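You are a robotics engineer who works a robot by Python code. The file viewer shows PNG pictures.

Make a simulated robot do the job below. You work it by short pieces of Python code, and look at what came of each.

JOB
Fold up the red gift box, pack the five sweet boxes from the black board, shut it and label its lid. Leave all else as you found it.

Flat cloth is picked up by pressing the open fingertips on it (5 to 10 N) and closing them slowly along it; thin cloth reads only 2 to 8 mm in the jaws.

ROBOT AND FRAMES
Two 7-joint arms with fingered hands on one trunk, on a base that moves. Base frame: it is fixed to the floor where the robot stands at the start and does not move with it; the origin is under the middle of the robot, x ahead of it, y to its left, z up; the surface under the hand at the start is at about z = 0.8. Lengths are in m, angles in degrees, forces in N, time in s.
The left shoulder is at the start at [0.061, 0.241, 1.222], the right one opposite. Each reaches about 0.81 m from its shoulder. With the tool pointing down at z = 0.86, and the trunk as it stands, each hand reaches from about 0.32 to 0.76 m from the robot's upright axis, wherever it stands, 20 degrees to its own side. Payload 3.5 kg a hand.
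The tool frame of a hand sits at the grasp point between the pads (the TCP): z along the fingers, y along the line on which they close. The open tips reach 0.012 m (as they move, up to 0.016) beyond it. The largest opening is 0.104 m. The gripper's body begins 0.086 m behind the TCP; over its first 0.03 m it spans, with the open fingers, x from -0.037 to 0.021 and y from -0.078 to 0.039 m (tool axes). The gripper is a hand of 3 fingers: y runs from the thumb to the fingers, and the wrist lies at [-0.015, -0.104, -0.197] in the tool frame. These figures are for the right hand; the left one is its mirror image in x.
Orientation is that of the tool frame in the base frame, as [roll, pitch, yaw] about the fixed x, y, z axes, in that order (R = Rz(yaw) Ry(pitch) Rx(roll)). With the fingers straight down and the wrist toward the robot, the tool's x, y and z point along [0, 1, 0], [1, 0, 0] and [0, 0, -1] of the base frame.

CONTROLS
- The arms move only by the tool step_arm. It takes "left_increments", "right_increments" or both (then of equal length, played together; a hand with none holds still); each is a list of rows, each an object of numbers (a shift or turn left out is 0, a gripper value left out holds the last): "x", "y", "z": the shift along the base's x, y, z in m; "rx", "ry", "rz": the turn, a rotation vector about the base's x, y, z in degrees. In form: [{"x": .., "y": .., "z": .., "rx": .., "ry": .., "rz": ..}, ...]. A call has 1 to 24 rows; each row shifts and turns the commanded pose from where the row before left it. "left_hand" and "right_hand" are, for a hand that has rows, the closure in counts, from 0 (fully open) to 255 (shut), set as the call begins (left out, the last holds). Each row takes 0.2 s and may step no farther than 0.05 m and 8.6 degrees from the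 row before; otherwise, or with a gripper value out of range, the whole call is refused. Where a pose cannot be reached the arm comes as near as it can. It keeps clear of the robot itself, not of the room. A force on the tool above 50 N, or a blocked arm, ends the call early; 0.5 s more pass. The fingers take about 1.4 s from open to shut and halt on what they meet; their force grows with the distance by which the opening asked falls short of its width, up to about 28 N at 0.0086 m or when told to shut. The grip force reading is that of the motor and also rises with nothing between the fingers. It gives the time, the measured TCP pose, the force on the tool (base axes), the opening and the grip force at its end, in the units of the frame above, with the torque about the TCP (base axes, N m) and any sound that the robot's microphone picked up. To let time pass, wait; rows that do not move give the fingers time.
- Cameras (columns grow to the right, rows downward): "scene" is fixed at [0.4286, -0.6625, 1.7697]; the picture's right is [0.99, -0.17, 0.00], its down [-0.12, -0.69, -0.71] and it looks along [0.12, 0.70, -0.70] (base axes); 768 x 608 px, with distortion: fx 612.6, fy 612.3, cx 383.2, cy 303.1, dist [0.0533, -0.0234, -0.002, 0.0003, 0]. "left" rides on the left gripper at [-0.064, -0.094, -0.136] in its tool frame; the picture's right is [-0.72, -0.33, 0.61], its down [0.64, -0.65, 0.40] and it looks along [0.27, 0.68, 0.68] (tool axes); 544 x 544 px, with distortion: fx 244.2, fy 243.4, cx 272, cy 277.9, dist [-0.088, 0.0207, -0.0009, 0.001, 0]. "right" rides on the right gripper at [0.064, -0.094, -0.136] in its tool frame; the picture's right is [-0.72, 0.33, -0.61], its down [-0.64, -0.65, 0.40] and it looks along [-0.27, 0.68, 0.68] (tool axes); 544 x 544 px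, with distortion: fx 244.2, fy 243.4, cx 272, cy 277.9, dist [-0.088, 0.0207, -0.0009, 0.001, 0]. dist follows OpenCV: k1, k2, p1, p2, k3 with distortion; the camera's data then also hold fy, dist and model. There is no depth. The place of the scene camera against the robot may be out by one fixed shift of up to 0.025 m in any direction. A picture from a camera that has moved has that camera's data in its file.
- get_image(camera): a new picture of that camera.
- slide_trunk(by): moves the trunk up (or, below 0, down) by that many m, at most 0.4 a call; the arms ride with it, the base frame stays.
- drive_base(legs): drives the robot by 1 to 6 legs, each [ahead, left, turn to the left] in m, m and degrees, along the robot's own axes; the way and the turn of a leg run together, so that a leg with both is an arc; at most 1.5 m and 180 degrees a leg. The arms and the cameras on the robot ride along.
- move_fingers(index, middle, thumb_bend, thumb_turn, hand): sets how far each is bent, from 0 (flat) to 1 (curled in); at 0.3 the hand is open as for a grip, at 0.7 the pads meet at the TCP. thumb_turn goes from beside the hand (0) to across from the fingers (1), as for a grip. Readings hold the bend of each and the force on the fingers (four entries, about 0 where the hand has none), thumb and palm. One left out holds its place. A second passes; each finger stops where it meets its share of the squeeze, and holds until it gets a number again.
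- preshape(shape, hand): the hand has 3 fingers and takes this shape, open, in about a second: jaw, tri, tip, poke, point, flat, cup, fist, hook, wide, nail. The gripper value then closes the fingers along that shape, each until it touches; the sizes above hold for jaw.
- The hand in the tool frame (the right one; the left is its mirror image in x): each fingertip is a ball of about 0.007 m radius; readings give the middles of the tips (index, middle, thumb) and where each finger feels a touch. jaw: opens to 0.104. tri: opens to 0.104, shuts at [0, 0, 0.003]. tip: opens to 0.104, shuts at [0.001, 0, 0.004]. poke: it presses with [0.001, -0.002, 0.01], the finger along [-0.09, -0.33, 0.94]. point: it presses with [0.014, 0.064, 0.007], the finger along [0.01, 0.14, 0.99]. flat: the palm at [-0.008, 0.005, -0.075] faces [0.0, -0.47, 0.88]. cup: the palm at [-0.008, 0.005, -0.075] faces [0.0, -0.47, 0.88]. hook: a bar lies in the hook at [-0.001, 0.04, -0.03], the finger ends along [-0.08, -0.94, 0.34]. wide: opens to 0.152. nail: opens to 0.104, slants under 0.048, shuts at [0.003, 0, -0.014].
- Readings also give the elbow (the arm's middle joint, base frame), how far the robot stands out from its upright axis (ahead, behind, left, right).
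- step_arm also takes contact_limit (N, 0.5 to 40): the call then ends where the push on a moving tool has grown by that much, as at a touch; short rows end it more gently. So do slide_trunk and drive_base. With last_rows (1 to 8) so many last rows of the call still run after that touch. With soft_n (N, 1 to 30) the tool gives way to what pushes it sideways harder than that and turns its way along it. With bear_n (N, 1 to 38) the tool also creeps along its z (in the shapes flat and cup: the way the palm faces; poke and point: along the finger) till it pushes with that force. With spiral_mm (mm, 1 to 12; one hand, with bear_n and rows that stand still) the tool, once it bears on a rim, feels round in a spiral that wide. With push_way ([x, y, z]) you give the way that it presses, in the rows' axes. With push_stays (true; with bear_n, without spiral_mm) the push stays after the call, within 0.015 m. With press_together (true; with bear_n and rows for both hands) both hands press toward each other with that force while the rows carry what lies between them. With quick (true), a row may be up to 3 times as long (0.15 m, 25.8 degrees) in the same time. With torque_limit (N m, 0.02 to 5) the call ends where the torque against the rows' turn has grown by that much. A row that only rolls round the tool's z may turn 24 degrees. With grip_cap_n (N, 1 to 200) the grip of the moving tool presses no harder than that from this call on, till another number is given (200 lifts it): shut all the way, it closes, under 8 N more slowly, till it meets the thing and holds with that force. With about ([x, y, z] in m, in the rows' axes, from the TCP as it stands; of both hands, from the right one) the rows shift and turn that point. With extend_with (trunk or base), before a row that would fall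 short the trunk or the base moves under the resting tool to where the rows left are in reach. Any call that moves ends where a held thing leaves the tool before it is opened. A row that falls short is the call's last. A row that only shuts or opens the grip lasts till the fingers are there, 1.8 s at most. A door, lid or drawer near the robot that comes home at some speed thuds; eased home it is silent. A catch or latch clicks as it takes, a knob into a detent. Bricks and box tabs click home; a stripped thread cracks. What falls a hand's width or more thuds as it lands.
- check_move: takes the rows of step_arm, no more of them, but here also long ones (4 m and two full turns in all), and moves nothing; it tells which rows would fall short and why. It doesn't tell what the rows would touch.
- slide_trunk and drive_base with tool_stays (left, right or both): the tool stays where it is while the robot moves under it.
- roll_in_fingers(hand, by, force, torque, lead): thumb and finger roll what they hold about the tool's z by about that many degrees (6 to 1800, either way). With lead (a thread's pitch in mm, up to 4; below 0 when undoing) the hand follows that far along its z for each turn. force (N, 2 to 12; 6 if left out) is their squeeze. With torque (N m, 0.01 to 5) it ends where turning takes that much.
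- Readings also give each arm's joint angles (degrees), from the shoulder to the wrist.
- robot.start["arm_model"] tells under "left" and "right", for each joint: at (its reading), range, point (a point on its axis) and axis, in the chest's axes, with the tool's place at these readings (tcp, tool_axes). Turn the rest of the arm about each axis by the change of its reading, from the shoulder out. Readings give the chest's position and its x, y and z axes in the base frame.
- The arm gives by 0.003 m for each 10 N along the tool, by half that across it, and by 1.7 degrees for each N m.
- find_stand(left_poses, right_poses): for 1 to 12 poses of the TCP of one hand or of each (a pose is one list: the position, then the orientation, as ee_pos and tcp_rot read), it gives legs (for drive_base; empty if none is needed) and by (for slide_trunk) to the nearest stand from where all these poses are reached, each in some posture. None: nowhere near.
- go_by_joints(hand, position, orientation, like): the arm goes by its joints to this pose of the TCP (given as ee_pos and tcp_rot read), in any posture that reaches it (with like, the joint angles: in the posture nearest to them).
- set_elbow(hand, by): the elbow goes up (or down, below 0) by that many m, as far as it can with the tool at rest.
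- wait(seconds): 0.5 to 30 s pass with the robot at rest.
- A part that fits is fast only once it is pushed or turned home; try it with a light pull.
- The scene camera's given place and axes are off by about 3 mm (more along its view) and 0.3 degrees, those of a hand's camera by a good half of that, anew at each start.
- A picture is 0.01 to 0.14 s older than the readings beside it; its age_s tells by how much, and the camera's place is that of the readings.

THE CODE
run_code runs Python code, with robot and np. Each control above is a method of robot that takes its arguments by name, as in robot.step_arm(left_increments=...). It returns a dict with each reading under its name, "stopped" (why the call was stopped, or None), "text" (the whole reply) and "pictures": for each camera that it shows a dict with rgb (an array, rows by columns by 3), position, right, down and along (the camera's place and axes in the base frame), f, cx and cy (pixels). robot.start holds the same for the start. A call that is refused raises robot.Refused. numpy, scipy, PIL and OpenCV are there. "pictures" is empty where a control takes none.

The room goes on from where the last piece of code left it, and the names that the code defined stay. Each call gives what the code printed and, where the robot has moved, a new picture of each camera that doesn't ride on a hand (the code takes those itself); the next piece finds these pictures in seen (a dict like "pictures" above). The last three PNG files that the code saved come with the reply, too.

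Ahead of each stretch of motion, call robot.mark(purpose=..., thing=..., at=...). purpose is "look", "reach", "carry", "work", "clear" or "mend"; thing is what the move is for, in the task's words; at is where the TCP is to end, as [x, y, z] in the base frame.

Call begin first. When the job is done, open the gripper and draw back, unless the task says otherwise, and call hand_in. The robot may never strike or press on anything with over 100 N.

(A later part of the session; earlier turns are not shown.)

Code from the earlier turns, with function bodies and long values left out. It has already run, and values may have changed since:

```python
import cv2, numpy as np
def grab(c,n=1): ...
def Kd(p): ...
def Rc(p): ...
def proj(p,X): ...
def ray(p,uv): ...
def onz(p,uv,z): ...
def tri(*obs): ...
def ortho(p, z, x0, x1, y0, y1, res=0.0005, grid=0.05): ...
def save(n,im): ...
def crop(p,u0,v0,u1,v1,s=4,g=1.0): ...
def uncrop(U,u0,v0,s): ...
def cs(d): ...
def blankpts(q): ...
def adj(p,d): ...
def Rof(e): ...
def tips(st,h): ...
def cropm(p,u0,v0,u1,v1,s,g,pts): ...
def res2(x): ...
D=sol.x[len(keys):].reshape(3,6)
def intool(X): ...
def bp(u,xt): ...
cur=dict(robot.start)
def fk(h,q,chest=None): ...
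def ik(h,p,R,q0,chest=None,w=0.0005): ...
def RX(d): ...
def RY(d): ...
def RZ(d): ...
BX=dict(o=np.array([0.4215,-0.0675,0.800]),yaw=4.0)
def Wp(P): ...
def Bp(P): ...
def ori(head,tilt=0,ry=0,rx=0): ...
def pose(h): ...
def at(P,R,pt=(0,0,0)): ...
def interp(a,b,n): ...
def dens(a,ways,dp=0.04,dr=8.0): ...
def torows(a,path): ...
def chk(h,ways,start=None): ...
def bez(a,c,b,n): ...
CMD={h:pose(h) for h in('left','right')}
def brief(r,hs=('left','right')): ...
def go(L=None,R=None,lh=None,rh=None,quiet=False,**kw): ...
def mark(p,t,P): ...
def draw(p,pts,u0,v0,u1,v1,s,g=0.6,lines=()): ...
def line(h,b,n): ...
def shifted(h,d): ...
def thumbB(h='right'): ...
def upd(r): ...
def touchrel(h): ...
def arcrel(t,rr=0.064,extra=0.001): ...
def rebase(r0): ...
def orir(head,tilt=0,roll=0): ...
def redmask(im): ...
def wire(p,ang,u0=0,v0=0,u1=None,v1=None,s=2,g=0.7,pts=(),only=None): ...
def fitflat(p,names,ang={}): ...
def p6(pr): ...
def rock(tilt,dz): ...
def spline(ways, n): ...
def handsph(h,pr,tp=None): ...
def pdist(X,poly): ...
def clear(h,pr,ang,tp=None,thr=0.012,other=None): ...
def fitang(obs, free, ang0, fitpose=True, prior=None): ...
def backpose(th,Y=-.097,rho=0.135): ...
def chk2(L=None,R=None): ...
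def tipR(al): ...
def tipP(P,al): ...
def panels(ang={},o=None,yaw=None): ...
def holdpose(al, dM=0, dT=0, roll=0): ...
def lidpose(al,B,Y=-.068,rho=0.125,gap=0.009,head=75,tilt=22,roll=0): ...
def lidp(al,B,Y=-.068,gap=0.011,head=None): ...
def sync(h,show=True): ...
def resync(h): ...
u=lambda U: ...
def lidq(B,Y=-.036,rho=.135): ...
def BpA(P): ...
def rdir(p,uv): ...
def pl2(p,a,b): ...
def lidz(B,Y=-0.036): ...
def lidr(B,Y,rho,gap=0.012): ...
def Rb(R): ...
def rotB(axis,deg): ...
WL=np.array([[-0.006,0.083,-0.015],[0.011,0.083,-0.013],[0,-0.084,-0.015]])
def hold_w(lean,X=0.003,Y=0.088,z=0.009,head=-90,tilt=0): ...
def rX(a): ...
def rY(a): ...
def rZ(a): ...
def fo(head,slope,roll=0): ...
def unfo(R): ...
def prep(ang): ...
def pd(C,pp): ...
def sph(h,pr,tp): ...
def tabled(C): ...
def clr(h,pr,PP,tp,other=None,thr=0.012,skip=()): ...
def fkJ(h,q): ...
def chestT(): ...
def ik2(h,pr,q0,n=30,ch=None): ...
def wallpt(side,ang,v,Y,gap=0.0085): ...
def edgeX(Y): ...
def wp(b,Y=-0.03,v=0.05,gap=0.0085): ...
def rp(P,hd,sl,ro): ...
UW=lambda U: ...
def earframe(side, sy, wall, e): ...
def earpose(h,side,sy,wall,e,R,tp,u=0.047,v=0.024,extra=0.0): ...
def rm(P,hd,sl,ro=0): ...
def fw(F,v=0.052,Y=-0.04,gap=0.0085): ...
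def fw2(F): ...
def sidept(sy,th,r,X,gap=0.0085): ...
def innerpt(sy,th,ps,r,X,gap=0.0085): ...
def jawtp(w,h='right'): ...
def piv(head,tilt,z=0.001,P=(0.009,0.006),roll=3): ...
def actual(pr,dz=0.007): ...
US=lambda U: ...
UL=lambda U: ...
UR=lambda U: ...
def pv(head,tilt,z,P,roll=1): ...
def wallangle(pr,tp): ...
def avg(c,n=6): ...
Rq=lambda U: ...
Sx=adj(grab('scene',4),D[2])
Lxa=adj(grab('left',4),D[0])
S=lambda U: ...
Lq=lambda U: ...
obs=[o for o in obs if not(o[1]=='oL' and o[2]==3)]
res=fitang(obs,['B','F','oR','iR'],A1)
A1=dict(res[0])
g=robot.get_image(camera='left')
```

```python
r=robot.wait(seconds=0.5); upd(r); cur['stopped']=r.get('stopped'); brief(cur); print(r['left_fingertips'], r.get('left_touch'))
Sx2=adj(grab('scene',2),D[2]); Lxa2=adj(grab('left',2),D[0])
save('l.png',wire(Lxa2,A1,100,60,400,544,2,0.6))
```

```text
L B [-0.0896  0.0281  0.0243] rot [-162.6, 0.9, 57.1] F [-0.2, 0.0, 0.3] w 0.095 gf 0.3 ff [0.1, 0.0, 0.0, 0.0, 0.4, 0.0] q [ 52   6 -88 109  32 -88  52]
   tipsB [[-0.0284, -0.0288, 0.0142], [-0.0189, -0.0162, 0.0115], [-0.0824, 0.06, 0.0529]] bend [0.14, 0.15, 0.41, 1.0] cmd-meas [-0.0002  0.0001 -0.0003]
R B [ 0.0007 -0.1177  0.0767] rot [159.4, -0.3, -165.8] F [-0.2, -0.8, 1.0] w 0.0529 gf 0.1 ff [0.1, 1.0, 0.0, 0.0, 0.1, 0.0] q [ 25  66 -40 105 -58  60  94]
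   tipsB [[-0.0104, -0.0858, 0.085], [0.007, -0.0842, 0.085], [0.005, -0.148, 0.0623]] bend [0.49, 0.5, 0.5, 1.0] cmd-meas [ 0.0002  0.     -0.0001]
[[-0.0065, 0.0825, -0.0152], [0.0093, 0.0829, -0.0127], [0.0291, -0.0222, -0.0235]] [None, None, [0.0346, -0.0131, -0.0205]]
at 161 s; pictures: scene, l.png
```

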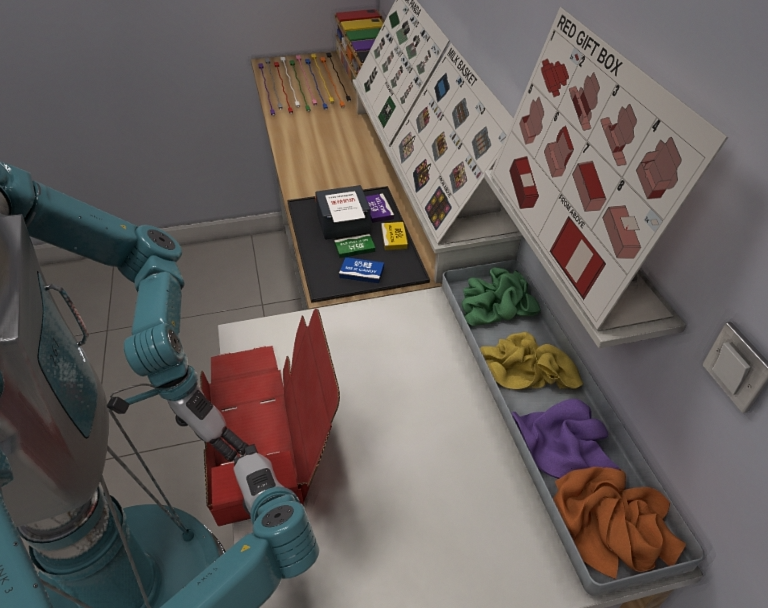

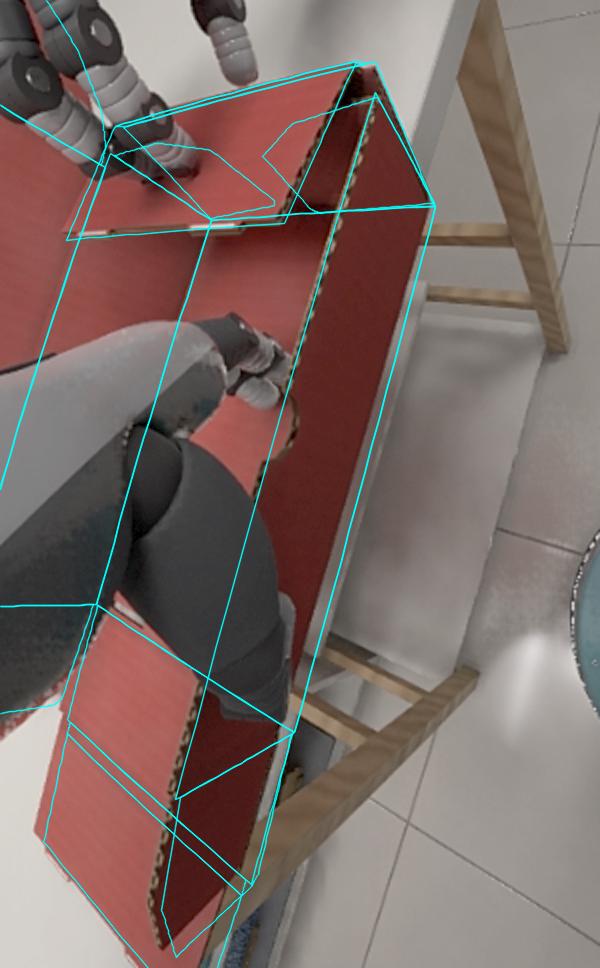

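```python
Sx=adj(grab('scene',4),D[2]); Lxa=adj(grab('left',4),D[0]); Rxa=adj(grab('right',4),D[1])
save('s.png',crop(Sx,170,300,350,540,4.5,0.7))
save('l.png',crop(Lxa,120,60,340,280,5,0.6))
save('r.png',crop(Rxa,110,190,400,440,4,0.6))
```

```text
at 161 s; pictures: s.png, l.png, r.png
```

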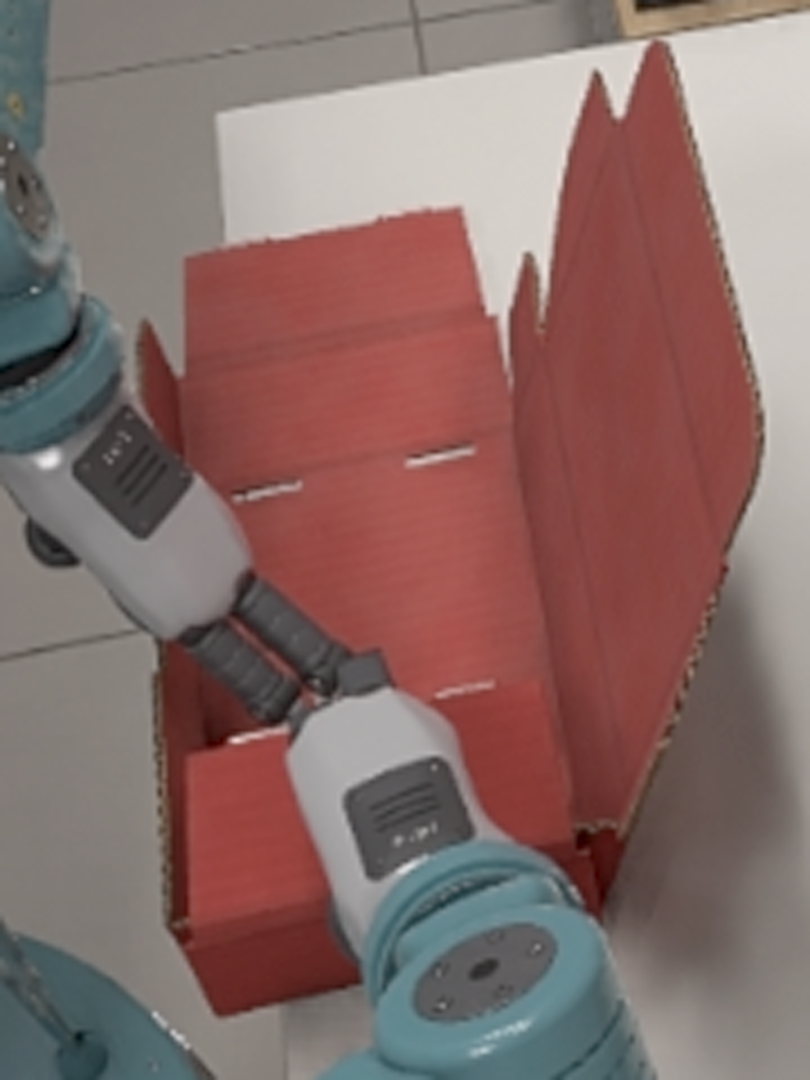

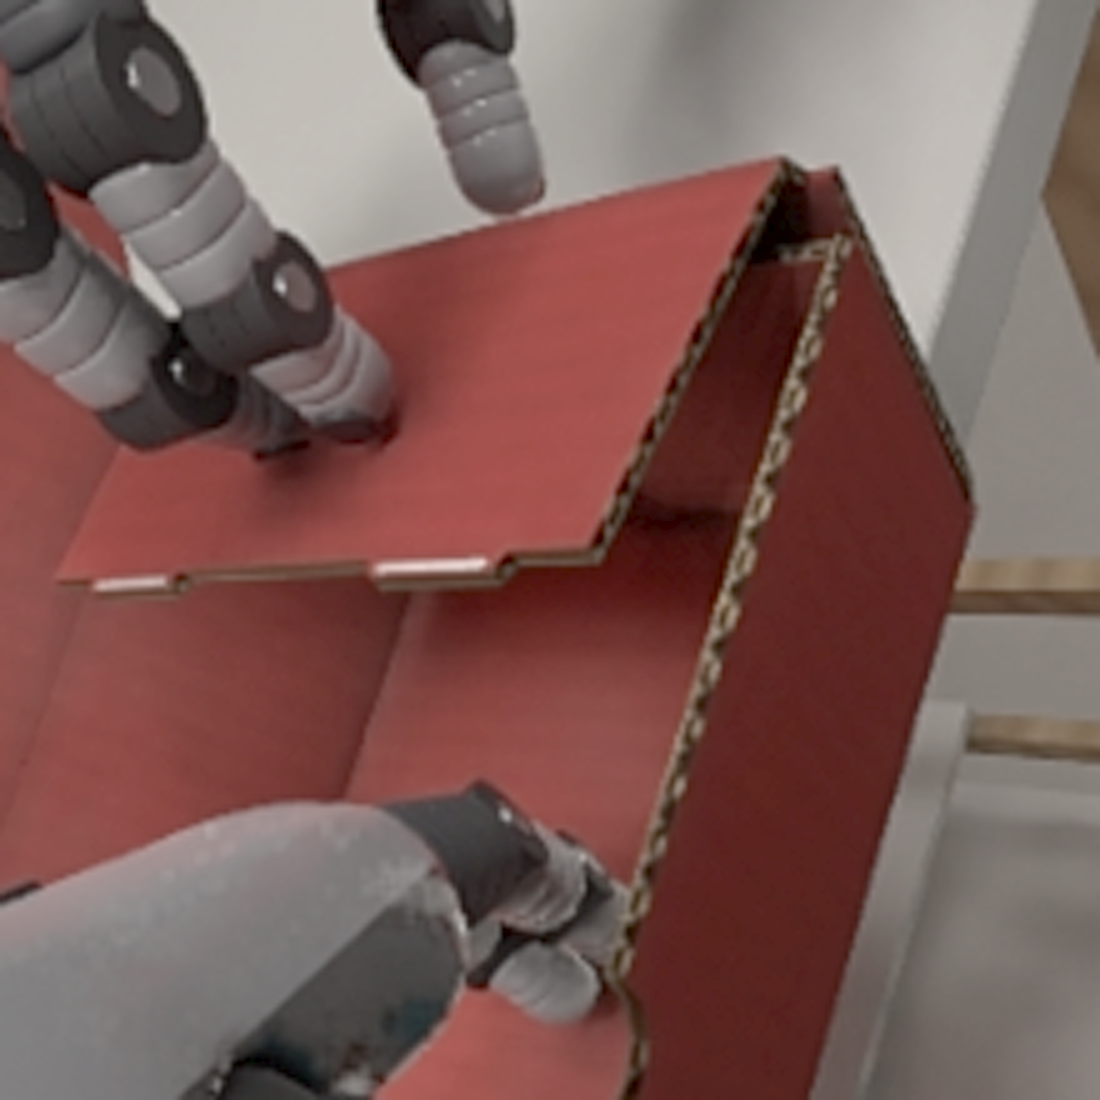

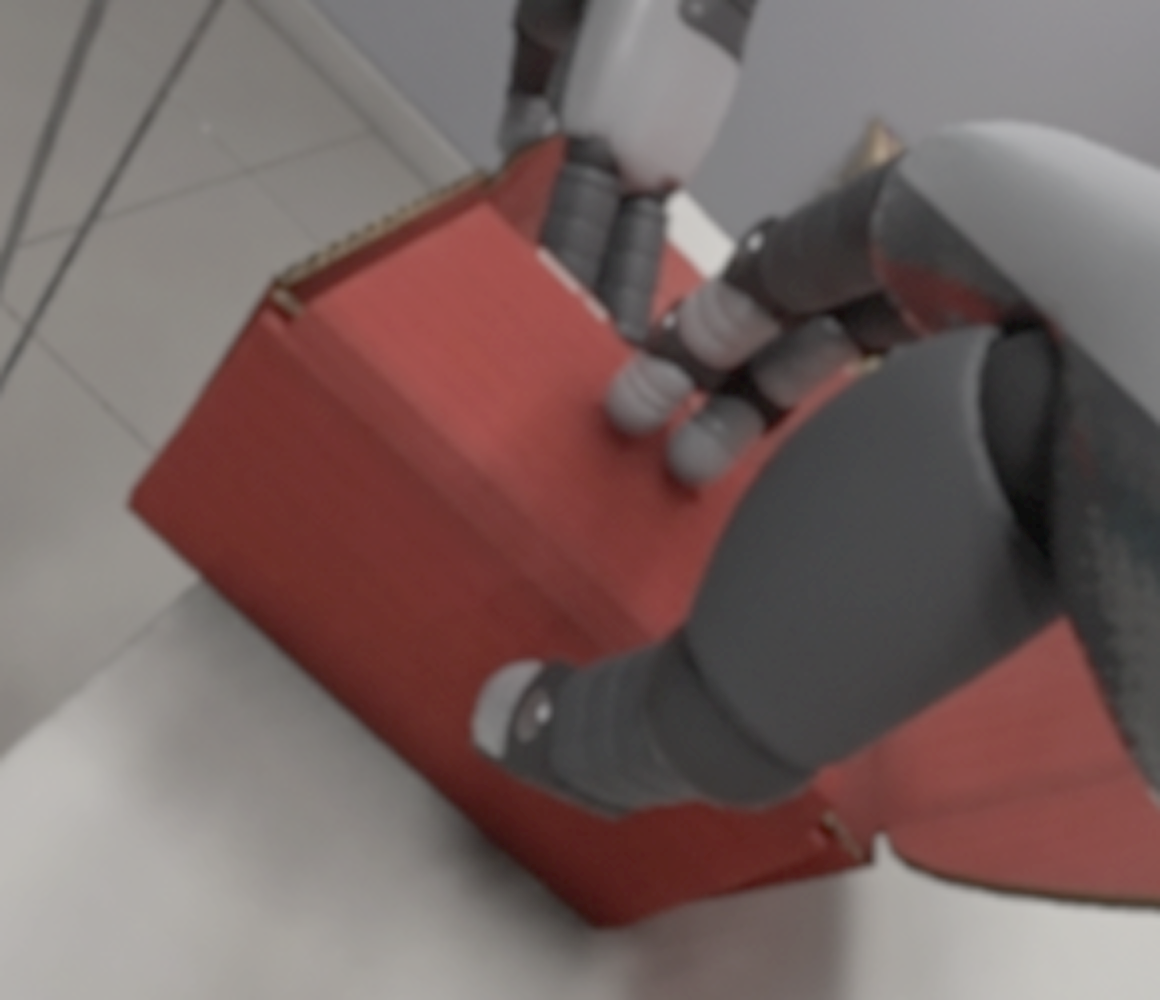

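```python
S=lambda U: uncrop(U,170,300,4.5); Lq=lambda U: uncrop(U,120,60,5); Rq=lambda U: uncrop(U,110,190,4)
obs=[(Sx,'iL',1,S((461,207))),(Sx,'iL',2,S((185,257))),(Sx,'oL',1,S((497,316))),(Sx,'oR',3,S((219,1016))),(Sx,'oR',2,S((178,940))),
(Sx,'B',2,S((618,828))),(Sx,'iR',1,S((539,680))),(Sx,'iR',2,S((187,754))),(Sx,'lid',1,S((619,122))),(Sx,'lid',2,S((722,562))),(Sx,'F',2,S((170,925))),
(Lxa,'F',3,Lq((972,505))),(Lxa,'oR',2,Lq((835,170))),(Lxa,'iR',2,Lq((598,555))),(Lxa,'iR',1,Lq((56,580))),(Lxa,'F',2,Lq((843,236))),
(Rxa,'oR',3,Rq((128,503))),(Rxa,'oR',0,Rq((600,928))),(Rxa,'oR',2,Rq((262,313))),(Rxa,'iR',2,Rq((485,200))),(Rxa,'B',2,Rq((870,860)))]
res=fitang(obs,['B','lid','F','oR','iR'],A1)
A1=dict(res[0]); BX['o']=res[1]; BX['yaw']=float(res[2])
brief(cur)
print([ (Y,round(edgeX(Y),4)) for Y in (-0.116,0,0.116,0.25)])
```

```text
{'B': 77.3, 'lid': -6.3, 'BeL': -7.2, 'BeR': 92.0, 'dR': 31.6, 'dL': -5.1, 'tuck': -1.6, 'F': 88.0, 'FeR': 92.0, 'FeL': -2.0, 'oR': 82.1, 'iR': 91.5} [ 0.3072 -0.0367  0.8005] 4.38 res [0.5 0.6 0.1 0.7 1.6 2.1 0.2 0.7 0.4 3.1 1.1 2.9 1.8 1.6 1.1 0.5 1.2 0.8
 0.6 0.8 2. ]
L B [-0.0925  0.0271  0.0243] rot [-162.6, 0.9, 57.1] F [-0.2, 0.0, 0.3] w 0.095 gf 0.3 ff [0.1, 0.0, 0.0, 0.0, 0.4, 0.0] q [ 52   6 -88 109  32 -88  52]
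   tipsB [[-0.0302, -0.0286, 0.0142], [-0.021, -0.0158, 0.0115], [-0.0858, 0.0592, 0.0529]] bend [0.14, 0.15, 0.41, 1.0] cmd-meas [-0.0002  0.0001 -0.0003]
R B [ 0.0004 -0.117   0.0767] rot [159.4, -0.3, -165.8] F [-0.2, -0.8, 1.0] w 0.0529 gf 0.1 ff [0.1, 1.0, 0.0, 0.0, 0.1, 0.0] q [ 25  66 -40 105 -58  60  94]
   tipsB [[-0.0112, -0.0853, 0.085], [0.0061, -0.0834, 0.085], [0.0052, -0.1472, 0.0623]] bend [0.49, 0.5, 0.5, 1.0] cmd-meas [ 0.0002  0.     -0.0001]
[(-0.116, np.float64(-0.0489)), (0, np.float64(-0.0478)), (0.116, np.float64(-0.0467)), (0.25, np.float64(-0.0454))]
at 161 s; pictures: none, as the robot has not moved
```

```python
resync('left'); resync('right')
tp=jawtp(0.040)
def thp(Y,z,tilt,hd=90,X=0.0): return at(np.array([X,Y,z]),ori(hd,tilt),tp[2])
r0=CMD['right']; l0=CMD['left']
pL=(l0[0]+np.array([0,0,-0.0095]),l0[1])
w0=thp(-0.1400,0.0635,21,97,0.003)
w1=thp(-0.1335,0.058,18,93); w2=thp(-0.130,0.054,12); w3=thp(-0.128,0.048,6)
Rs=[r0,r0]+interp(r0,w0,1)+interp(w0,w1,3)+interp(w1,w2,3)+interp(w2,w3,3)
Ls=interp(l0,pL,2); Ls+= [pL]*(len(Rs)-2)
for p in (w0,w1,w2,w3): print([np.round(Bp(p[0]+p[1]@t),4) for t in tp])
chk2(L=Ls,R=Rs)
PP=prep(A1)
TL=np.array(cur['left_fingertips'])
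oth=sph('left',pL,TL)
for p in (w1,w2,w3): print(clr('right',p,PP,tp,other=oth,thr=0.02,skip=('iR','oR','sR','BeR','FeR')))
```

```text
[array([-0.0092, -0.0896,  0.0822]), array([ 0.0076, -0.0875,  0.0822]), array([ 0.003 , -0.14  ,  0.0635])]
[array([-0.0087, -0.0815,  0.074 ]), array([ 0.0082, -0.0806,  0.074 ]), array([ 0.    , -0.1335,  0.058 ])]
[array([-0.006 , -0.0762,  0.0644]), array([ 0.011 , -0.0762,  0.0644]), array([-0.   , -0.13 ,  0.054])]
[array([-0.006 , -0.0734,  0.0527]), array([ 0.011 , -0.0734,  0.0527]), array([ 0.   , -0.128,  0.048])]
{'thb-BeR': 18, 'thb-FeR': 15, 'thb-oR': 1, 'thb-sR': 4, 'idx-iR': -4, 'mid-iR': -4, 'thb-iR': 11}
{'thb-BeR': 15, 'thb-FeR': 11, 'thbP-oR': 18, 'thb-oR': -2, 'thbP-sR': 18, 'thb-sR': 3, 'idxP-iR': 18, 'idx-iR': -5, 'midP-iR': 19, 'mid-iR': -5, 'thb-iR': 10}
{'thb-BeR': 13, 'thb-FeR': 8, 'thbP-oR': 12, 'thb-oR': -3, 'thbP-sR': 12, 'thb-sR': 3, 'idxP-iR': 5, 'idx-iR': -5, 'midP-iR': 7, 'mid-iR': -4, 'thbP-iR': 15, 'thb-iR': 10}
at 161 s; pictures: scene
```

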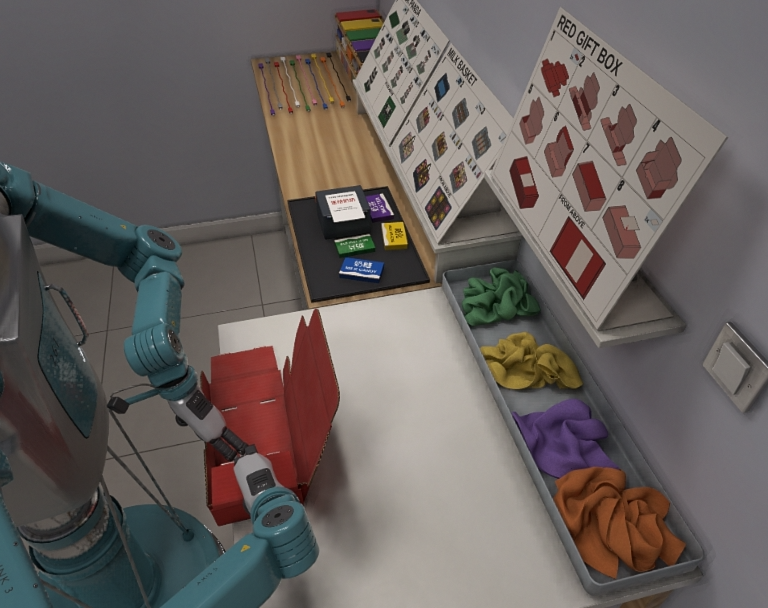

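```python
print(chk2(L=Ls,R=Rs))
n=9
mark('work','red gift box: right inner wall',Bp(w3[0]))
r=go(L=Ls[:n],R=Rs[:n],rh=157)
Lxa=adj(grab('left',2),D[0]); Rxa=adj(grab('right',2),D[1])
save('l.png',crop(Lxa,120,60,340,280,4,0.6))
save('r.png',crop(Rxa,110,190,400,440,3,0.6))
```

```text
every row is in reach
left fingertips at the last pose, as now bent (base frame): [[0.28, -0.067, 0.804], [0.29, -0.055, 0.802], [0.219, 0.013, 0.843]]
right fingertips at the last pose, as now bent (base frame): [[0.306, -0.103, 0.854], [0.323, -0.103, 0.855], [0.317, -0.17, 0.848]]
left joints allow a turn about the tool's z of: [130.0, -80.0] | right joints allow a turn about the tool's z of: [20.0, -250.0]
L B [-0.091   0.0241  0.02  ] rot [-164.7, 0.8, 57.1] F [-2.7, 2.8, 11.9] w 0.0918 gf 6.0 ff [0.1, 12.0, 0.1, 0.1, 0.3, 0.1] q [ 52   6 -88 109  29 -86  52]
   tipsB [[-0.0285, -0.0318, 0.013], [-0.0182, -0.0176, 0.0102], [-0.0831, 0.0538, 0.0478]] bend [0.14, 0.16, 0.45, 1.0] cmd-meas [ 0.0001  0.0018 -0.006 ]
R B [-0.0002 -0.1025  0.0694] rot [167.3, 0.6, -175.5] F [-1.1, -1.2, 12.4] w 0.0406 gf 0.0 ff [0.3, 11.1, 0.0, 0.1, 0.0, 0.0] q [ 26  69 -45 115 -74  47 114]
   tipsB [[-0.0056, -0.0753, 0.0719], [0.0109, -0.0754, 0.0723], [0.0002, -0.1288, 0.0602]] bend [0.54, 0.56, 0.54, 1.0] cmd-meas [ 0.0003 -0.0009 -0.0067]
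at 163 s; pictures: scene, l.png, r.png
```

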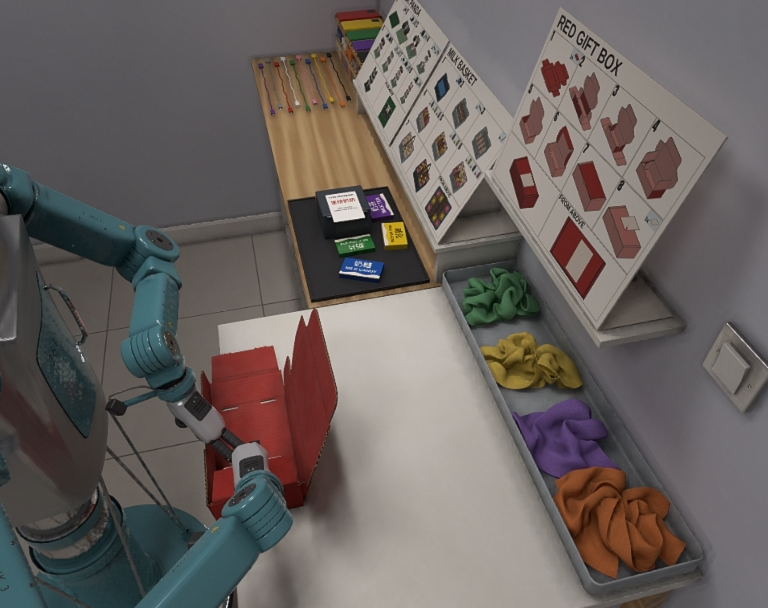

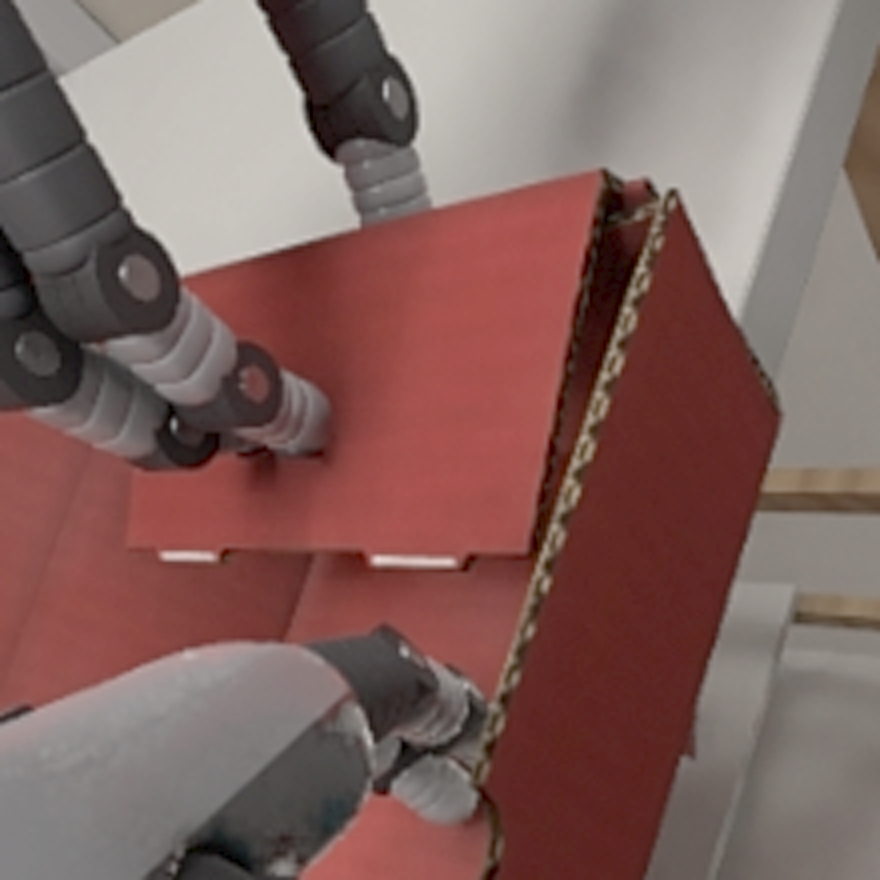

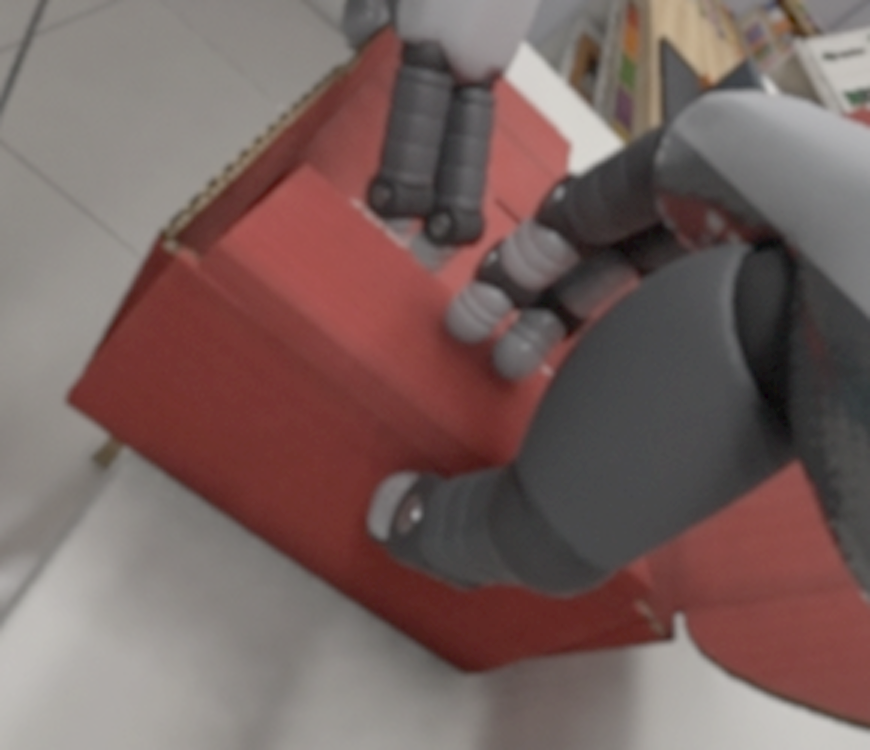

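```python
Sx=adj(grab('scene',6),D[2]); Lxa=adj(grab('left',6),D[0]); Rxa=adj(grab('right',6),D[1])
save('s.png',crop(Sx,195,450,335,540,8,0.5))
save('l.png',crop(Lxa,240,85,330,215,8,0.45))
save('r.png',crop(Rxa,120,230,360,430,5,0.45))
```

```text
at 163 s; pictures: s.png, l.png, r.png
```

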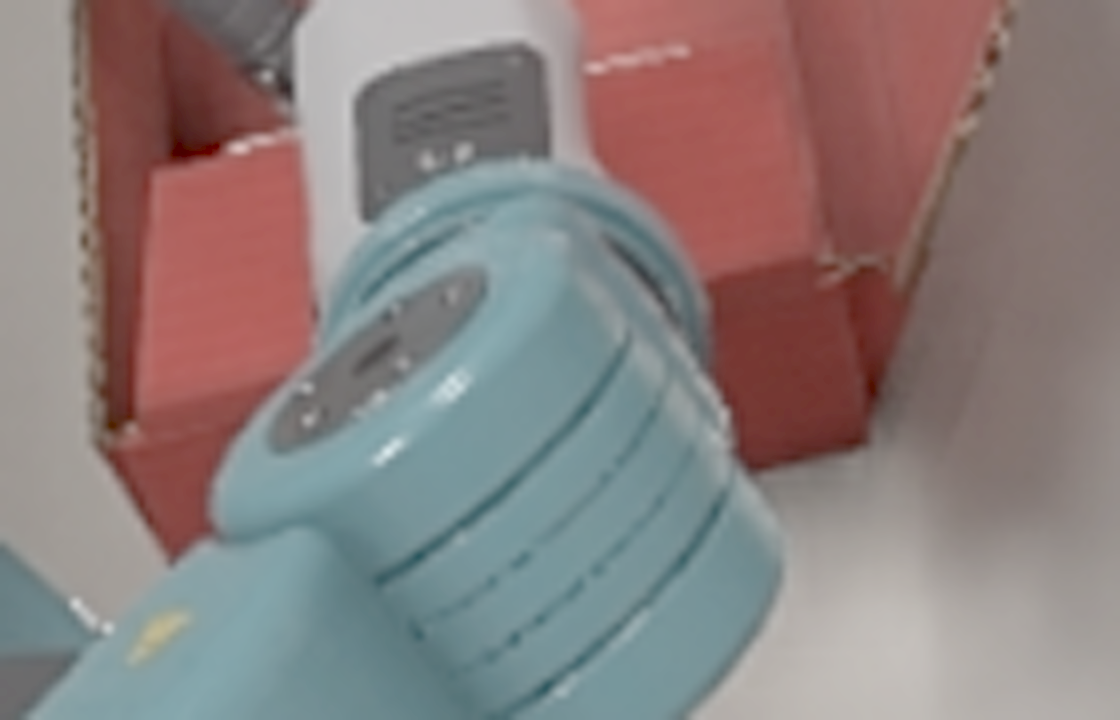

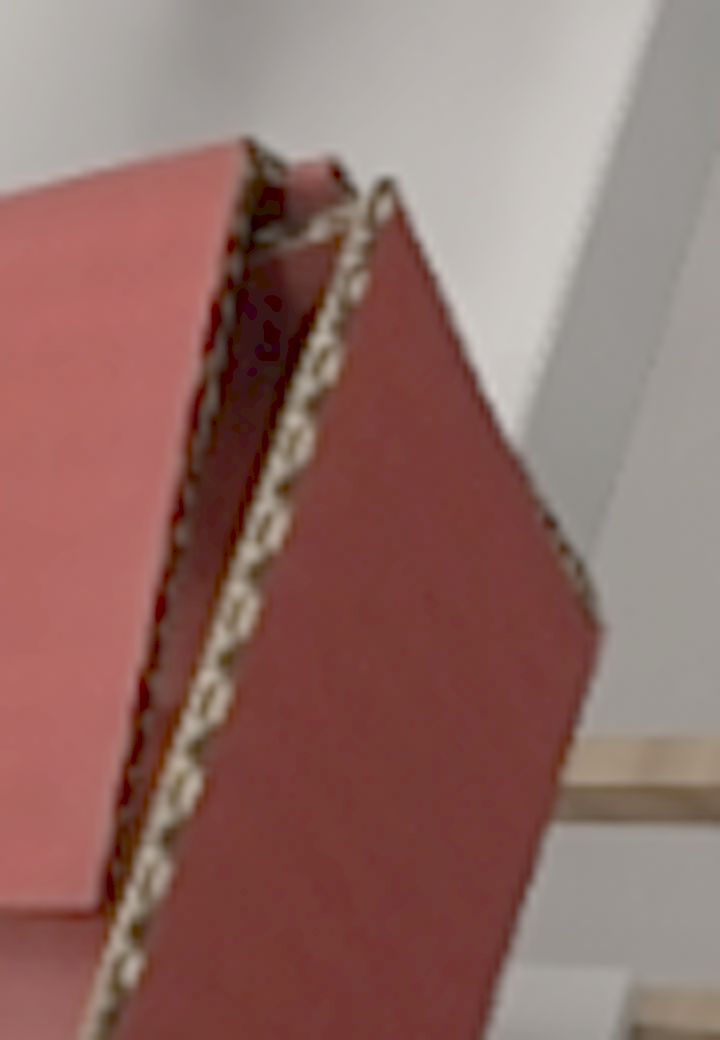

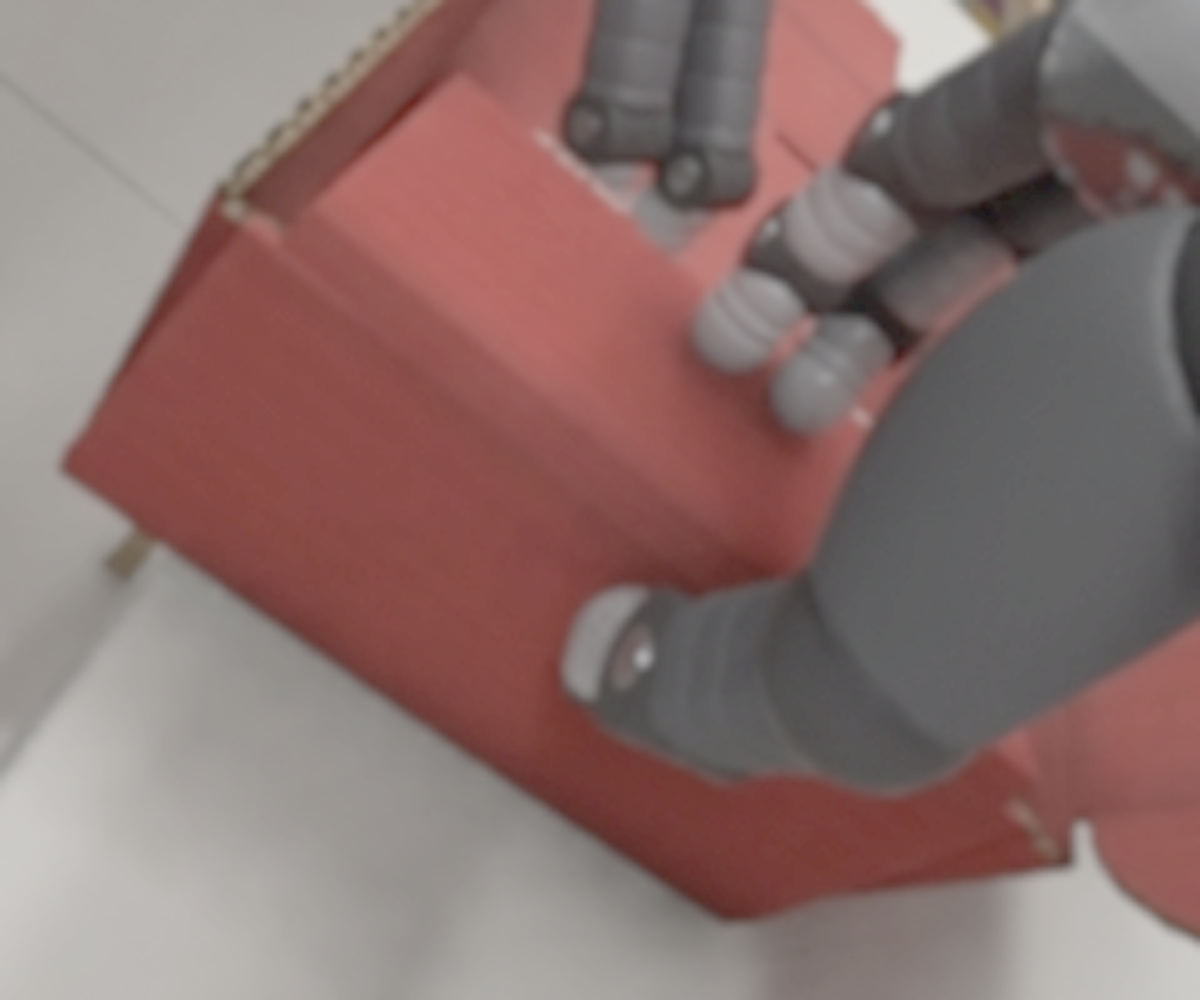

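```python
S=lambda U: uncrop(U,195,450,8); Lq=lambda U: uncrop(U,240,85,8); Rq=lambda U: uncrop(U,120,230,5)
obs=[(Sx,'oR',0,S((868,440))),(Sx,'oR',1,S((838,278))),(Sx,'B',2,S((895,270))),(Sx,'iR',0,S((815,255))),(Sx,'iR',1,S((778,38))),(Sx,'iR',2,S((155,172))),(Sx,'F',2,S((95,435))),(Sx,'oR',2,S((112,450))),
(Lxa,'F',3,Lq((603,628))),(Lxa,'oR',2,Lq((335,157))),(Lxa,'iR',2,Lq((100,912))),(Lxa,'iR',3,Lq((243,140))),(Lxa,'F',2,Lq((385,180))),
(Rxa,'oR',3,Rq((62,466))),(Rxa,'oR',0,Rq((733,918))),(Rxa,'oR',2,Rq((243,228))),(Rxa,'iR',2,Rq((462,73))),(Rxa,'B',2,Rq((1068,862))),(Rxa,'F',2,Rq((222,188)))]
res=fitang(obs,['B','F','oR','iR'],A1)
A2=dict(res[0])
print('front ear edge', [np.round(Bp(onz(Lxa,Lq(u),0.8005+z)),4) for u,z in (((360,208),0.066),((255,245),0.066))])
for nm,o in dict(oR2=[(Sx,S((112,450))),(Lxa,Lq((335,157))),(Rxa,Rq((243,228)))],iR3=[(Sx,S((137,415))),(Lxa,Lq((243,140))),(Rxa,Rq((312,208)))],F2=[(Sx,S((95,435))),(Lxa,Lq((385,180))),(Rxa,Rq((222,188)))],iR2=[(Sx,S((155,172))),(Lxa,Lq((100,912))),(Rxa,Rq((462,73)))],F3=[(Lxa,Lq((603,628))),(Rxa,Rq((62,466)))],B2=[(Sx,S((895,270))),(Rxa,Rq((1068,862)))],oR0=[(Sx,S((868,440))),(Rxa,Rq((733,918)))]).items():
    t=tri(*o); t=t[0] if isinstance(t,tuple) else t
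    print(nm,np.round(Bp(t),4))
save('s.png',wire(Sx,A2,195,450,335,540,8,0.5)); save('l.png',wire(Lxa,A2,140,85,330,215,5,0.45)); save('r.png',wire(Rxa,A2,120,230,360,430,5,0.45))
```

```text
{'B': 79.1, 'lid': -6.3, 'BeL': -7.2, 'BeR': 92.0, 'dR': 31.6, 'dL': -5.1, 'tuck': -1.6, 'F': 86.3, 'FeR': 92.0, 'FeL': -2.0, 'oR': 87.4, 'iR': 105.7} [ 0.3079 -0.0356  0.8005] 4.0 res [0.7 0.6 1.4 0.8 1.2 0.3 1.5 1.6 3.6 2.2 2.3 2.1 1.7 1.2 0.7 0.7 0.7 3.4
 4.1]
Traceback (most recent call last):
  File "code126", line 8, in <module>
    print('front ear edge', [np.round(Bp(onz(Lxa,Lq(u),0.8005+z)),4) for u,z in (((360,208),0.066),((255,245),0.066))])
                                      ~~^^^^^^^^^^^^^^^^^^^^^^^^^
  File "code8", line 33, in Bp
    def Bp(P): return RZ(-BX['yaw'])@(np.array(P,float)-BX['o'])
                      ~~~~~~~~~~~~~~^^~~~~~~~~~~~~~~~~~~~~~~~~~~
ValueError: matmul: Input operand 1 has a mismatch in its core dimension 0, with gufunc signature (n?,k),(k,m?)->(n?,m?) (size 1 is different from 3)
at 163 s; pictures: none, as the robot has not moved
```

```python
def oz(p,uv,z): return np.array(onz(p,uv,z)).reshape(-1)[:3]
def tr(*o):
    t=tri(*o); t=t[0] if isinstance(t,tuple) else t
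    return np.array(t).reshape(-1)[:3]
print('front ear edge', [np.round(Bp(oz(Lxa,Lq(u),0.8005+z)),4) for u,z in (((360,208),0.066),((255,245),0.066))])
for nm,o in dict(oR2=[(Sx,S((112,450))),(Lxa,Lq((335,157))),(Rxa,Rq((243,228)))],iR3=[(Sx,S((137,415))),(Lxa,Lq((243,140))),(Rxa,Rq((312,208)))],F2=[(Sx,S((95,435))),(Lxa,Lq((385,180))),(Rxa,Rq((222,188)))],iR2=[(Sx,S((155,172))),(Lxa,Lq((100,912))),(Rxa,Rq((462,73)))],F3=[(Lxa,Lq((603,628))),(Rxa,Rq((62,466)))],B2=[(Sx,S((895,270))),(Rxa,Rq((1068,862)))],oR0=[(Sx,S((868,440))),(Rxa,Rq((733,918)))]).items():
    print(nm,np.round(Bp(tr(*o)),4))
save('s.png',wire(Sx,A2,195,450,335,540,8,0.5)); save('l.png',wire(Lxa,A2,140,85,330,215,5,0.45)); save('r.png',wire(Rxa,A2,120,230,360,430,5,0.45))
```

```text
front ear edge [array([-0.0734, -0.1123,  0.066 ]), array([-0.0635, -0.1105,  0.066 ])]
oR2 [-0.0711 -0.1165  0.0679]
iR3 [-0.0661 -0.1135  0.0739]
F2 [-0.0756 -0.113   0.0675]
iR2 [-0.063  -0.0519  0.059 ]
F3 [-0.0693 -0.1163  0.0034]
B2 [ 0.0806 -0.1181  0.0691]
oR0 [ 0.0693 -0.1166  0.0031]
at 163 s; pictures: s.png, l.png, r.png
```

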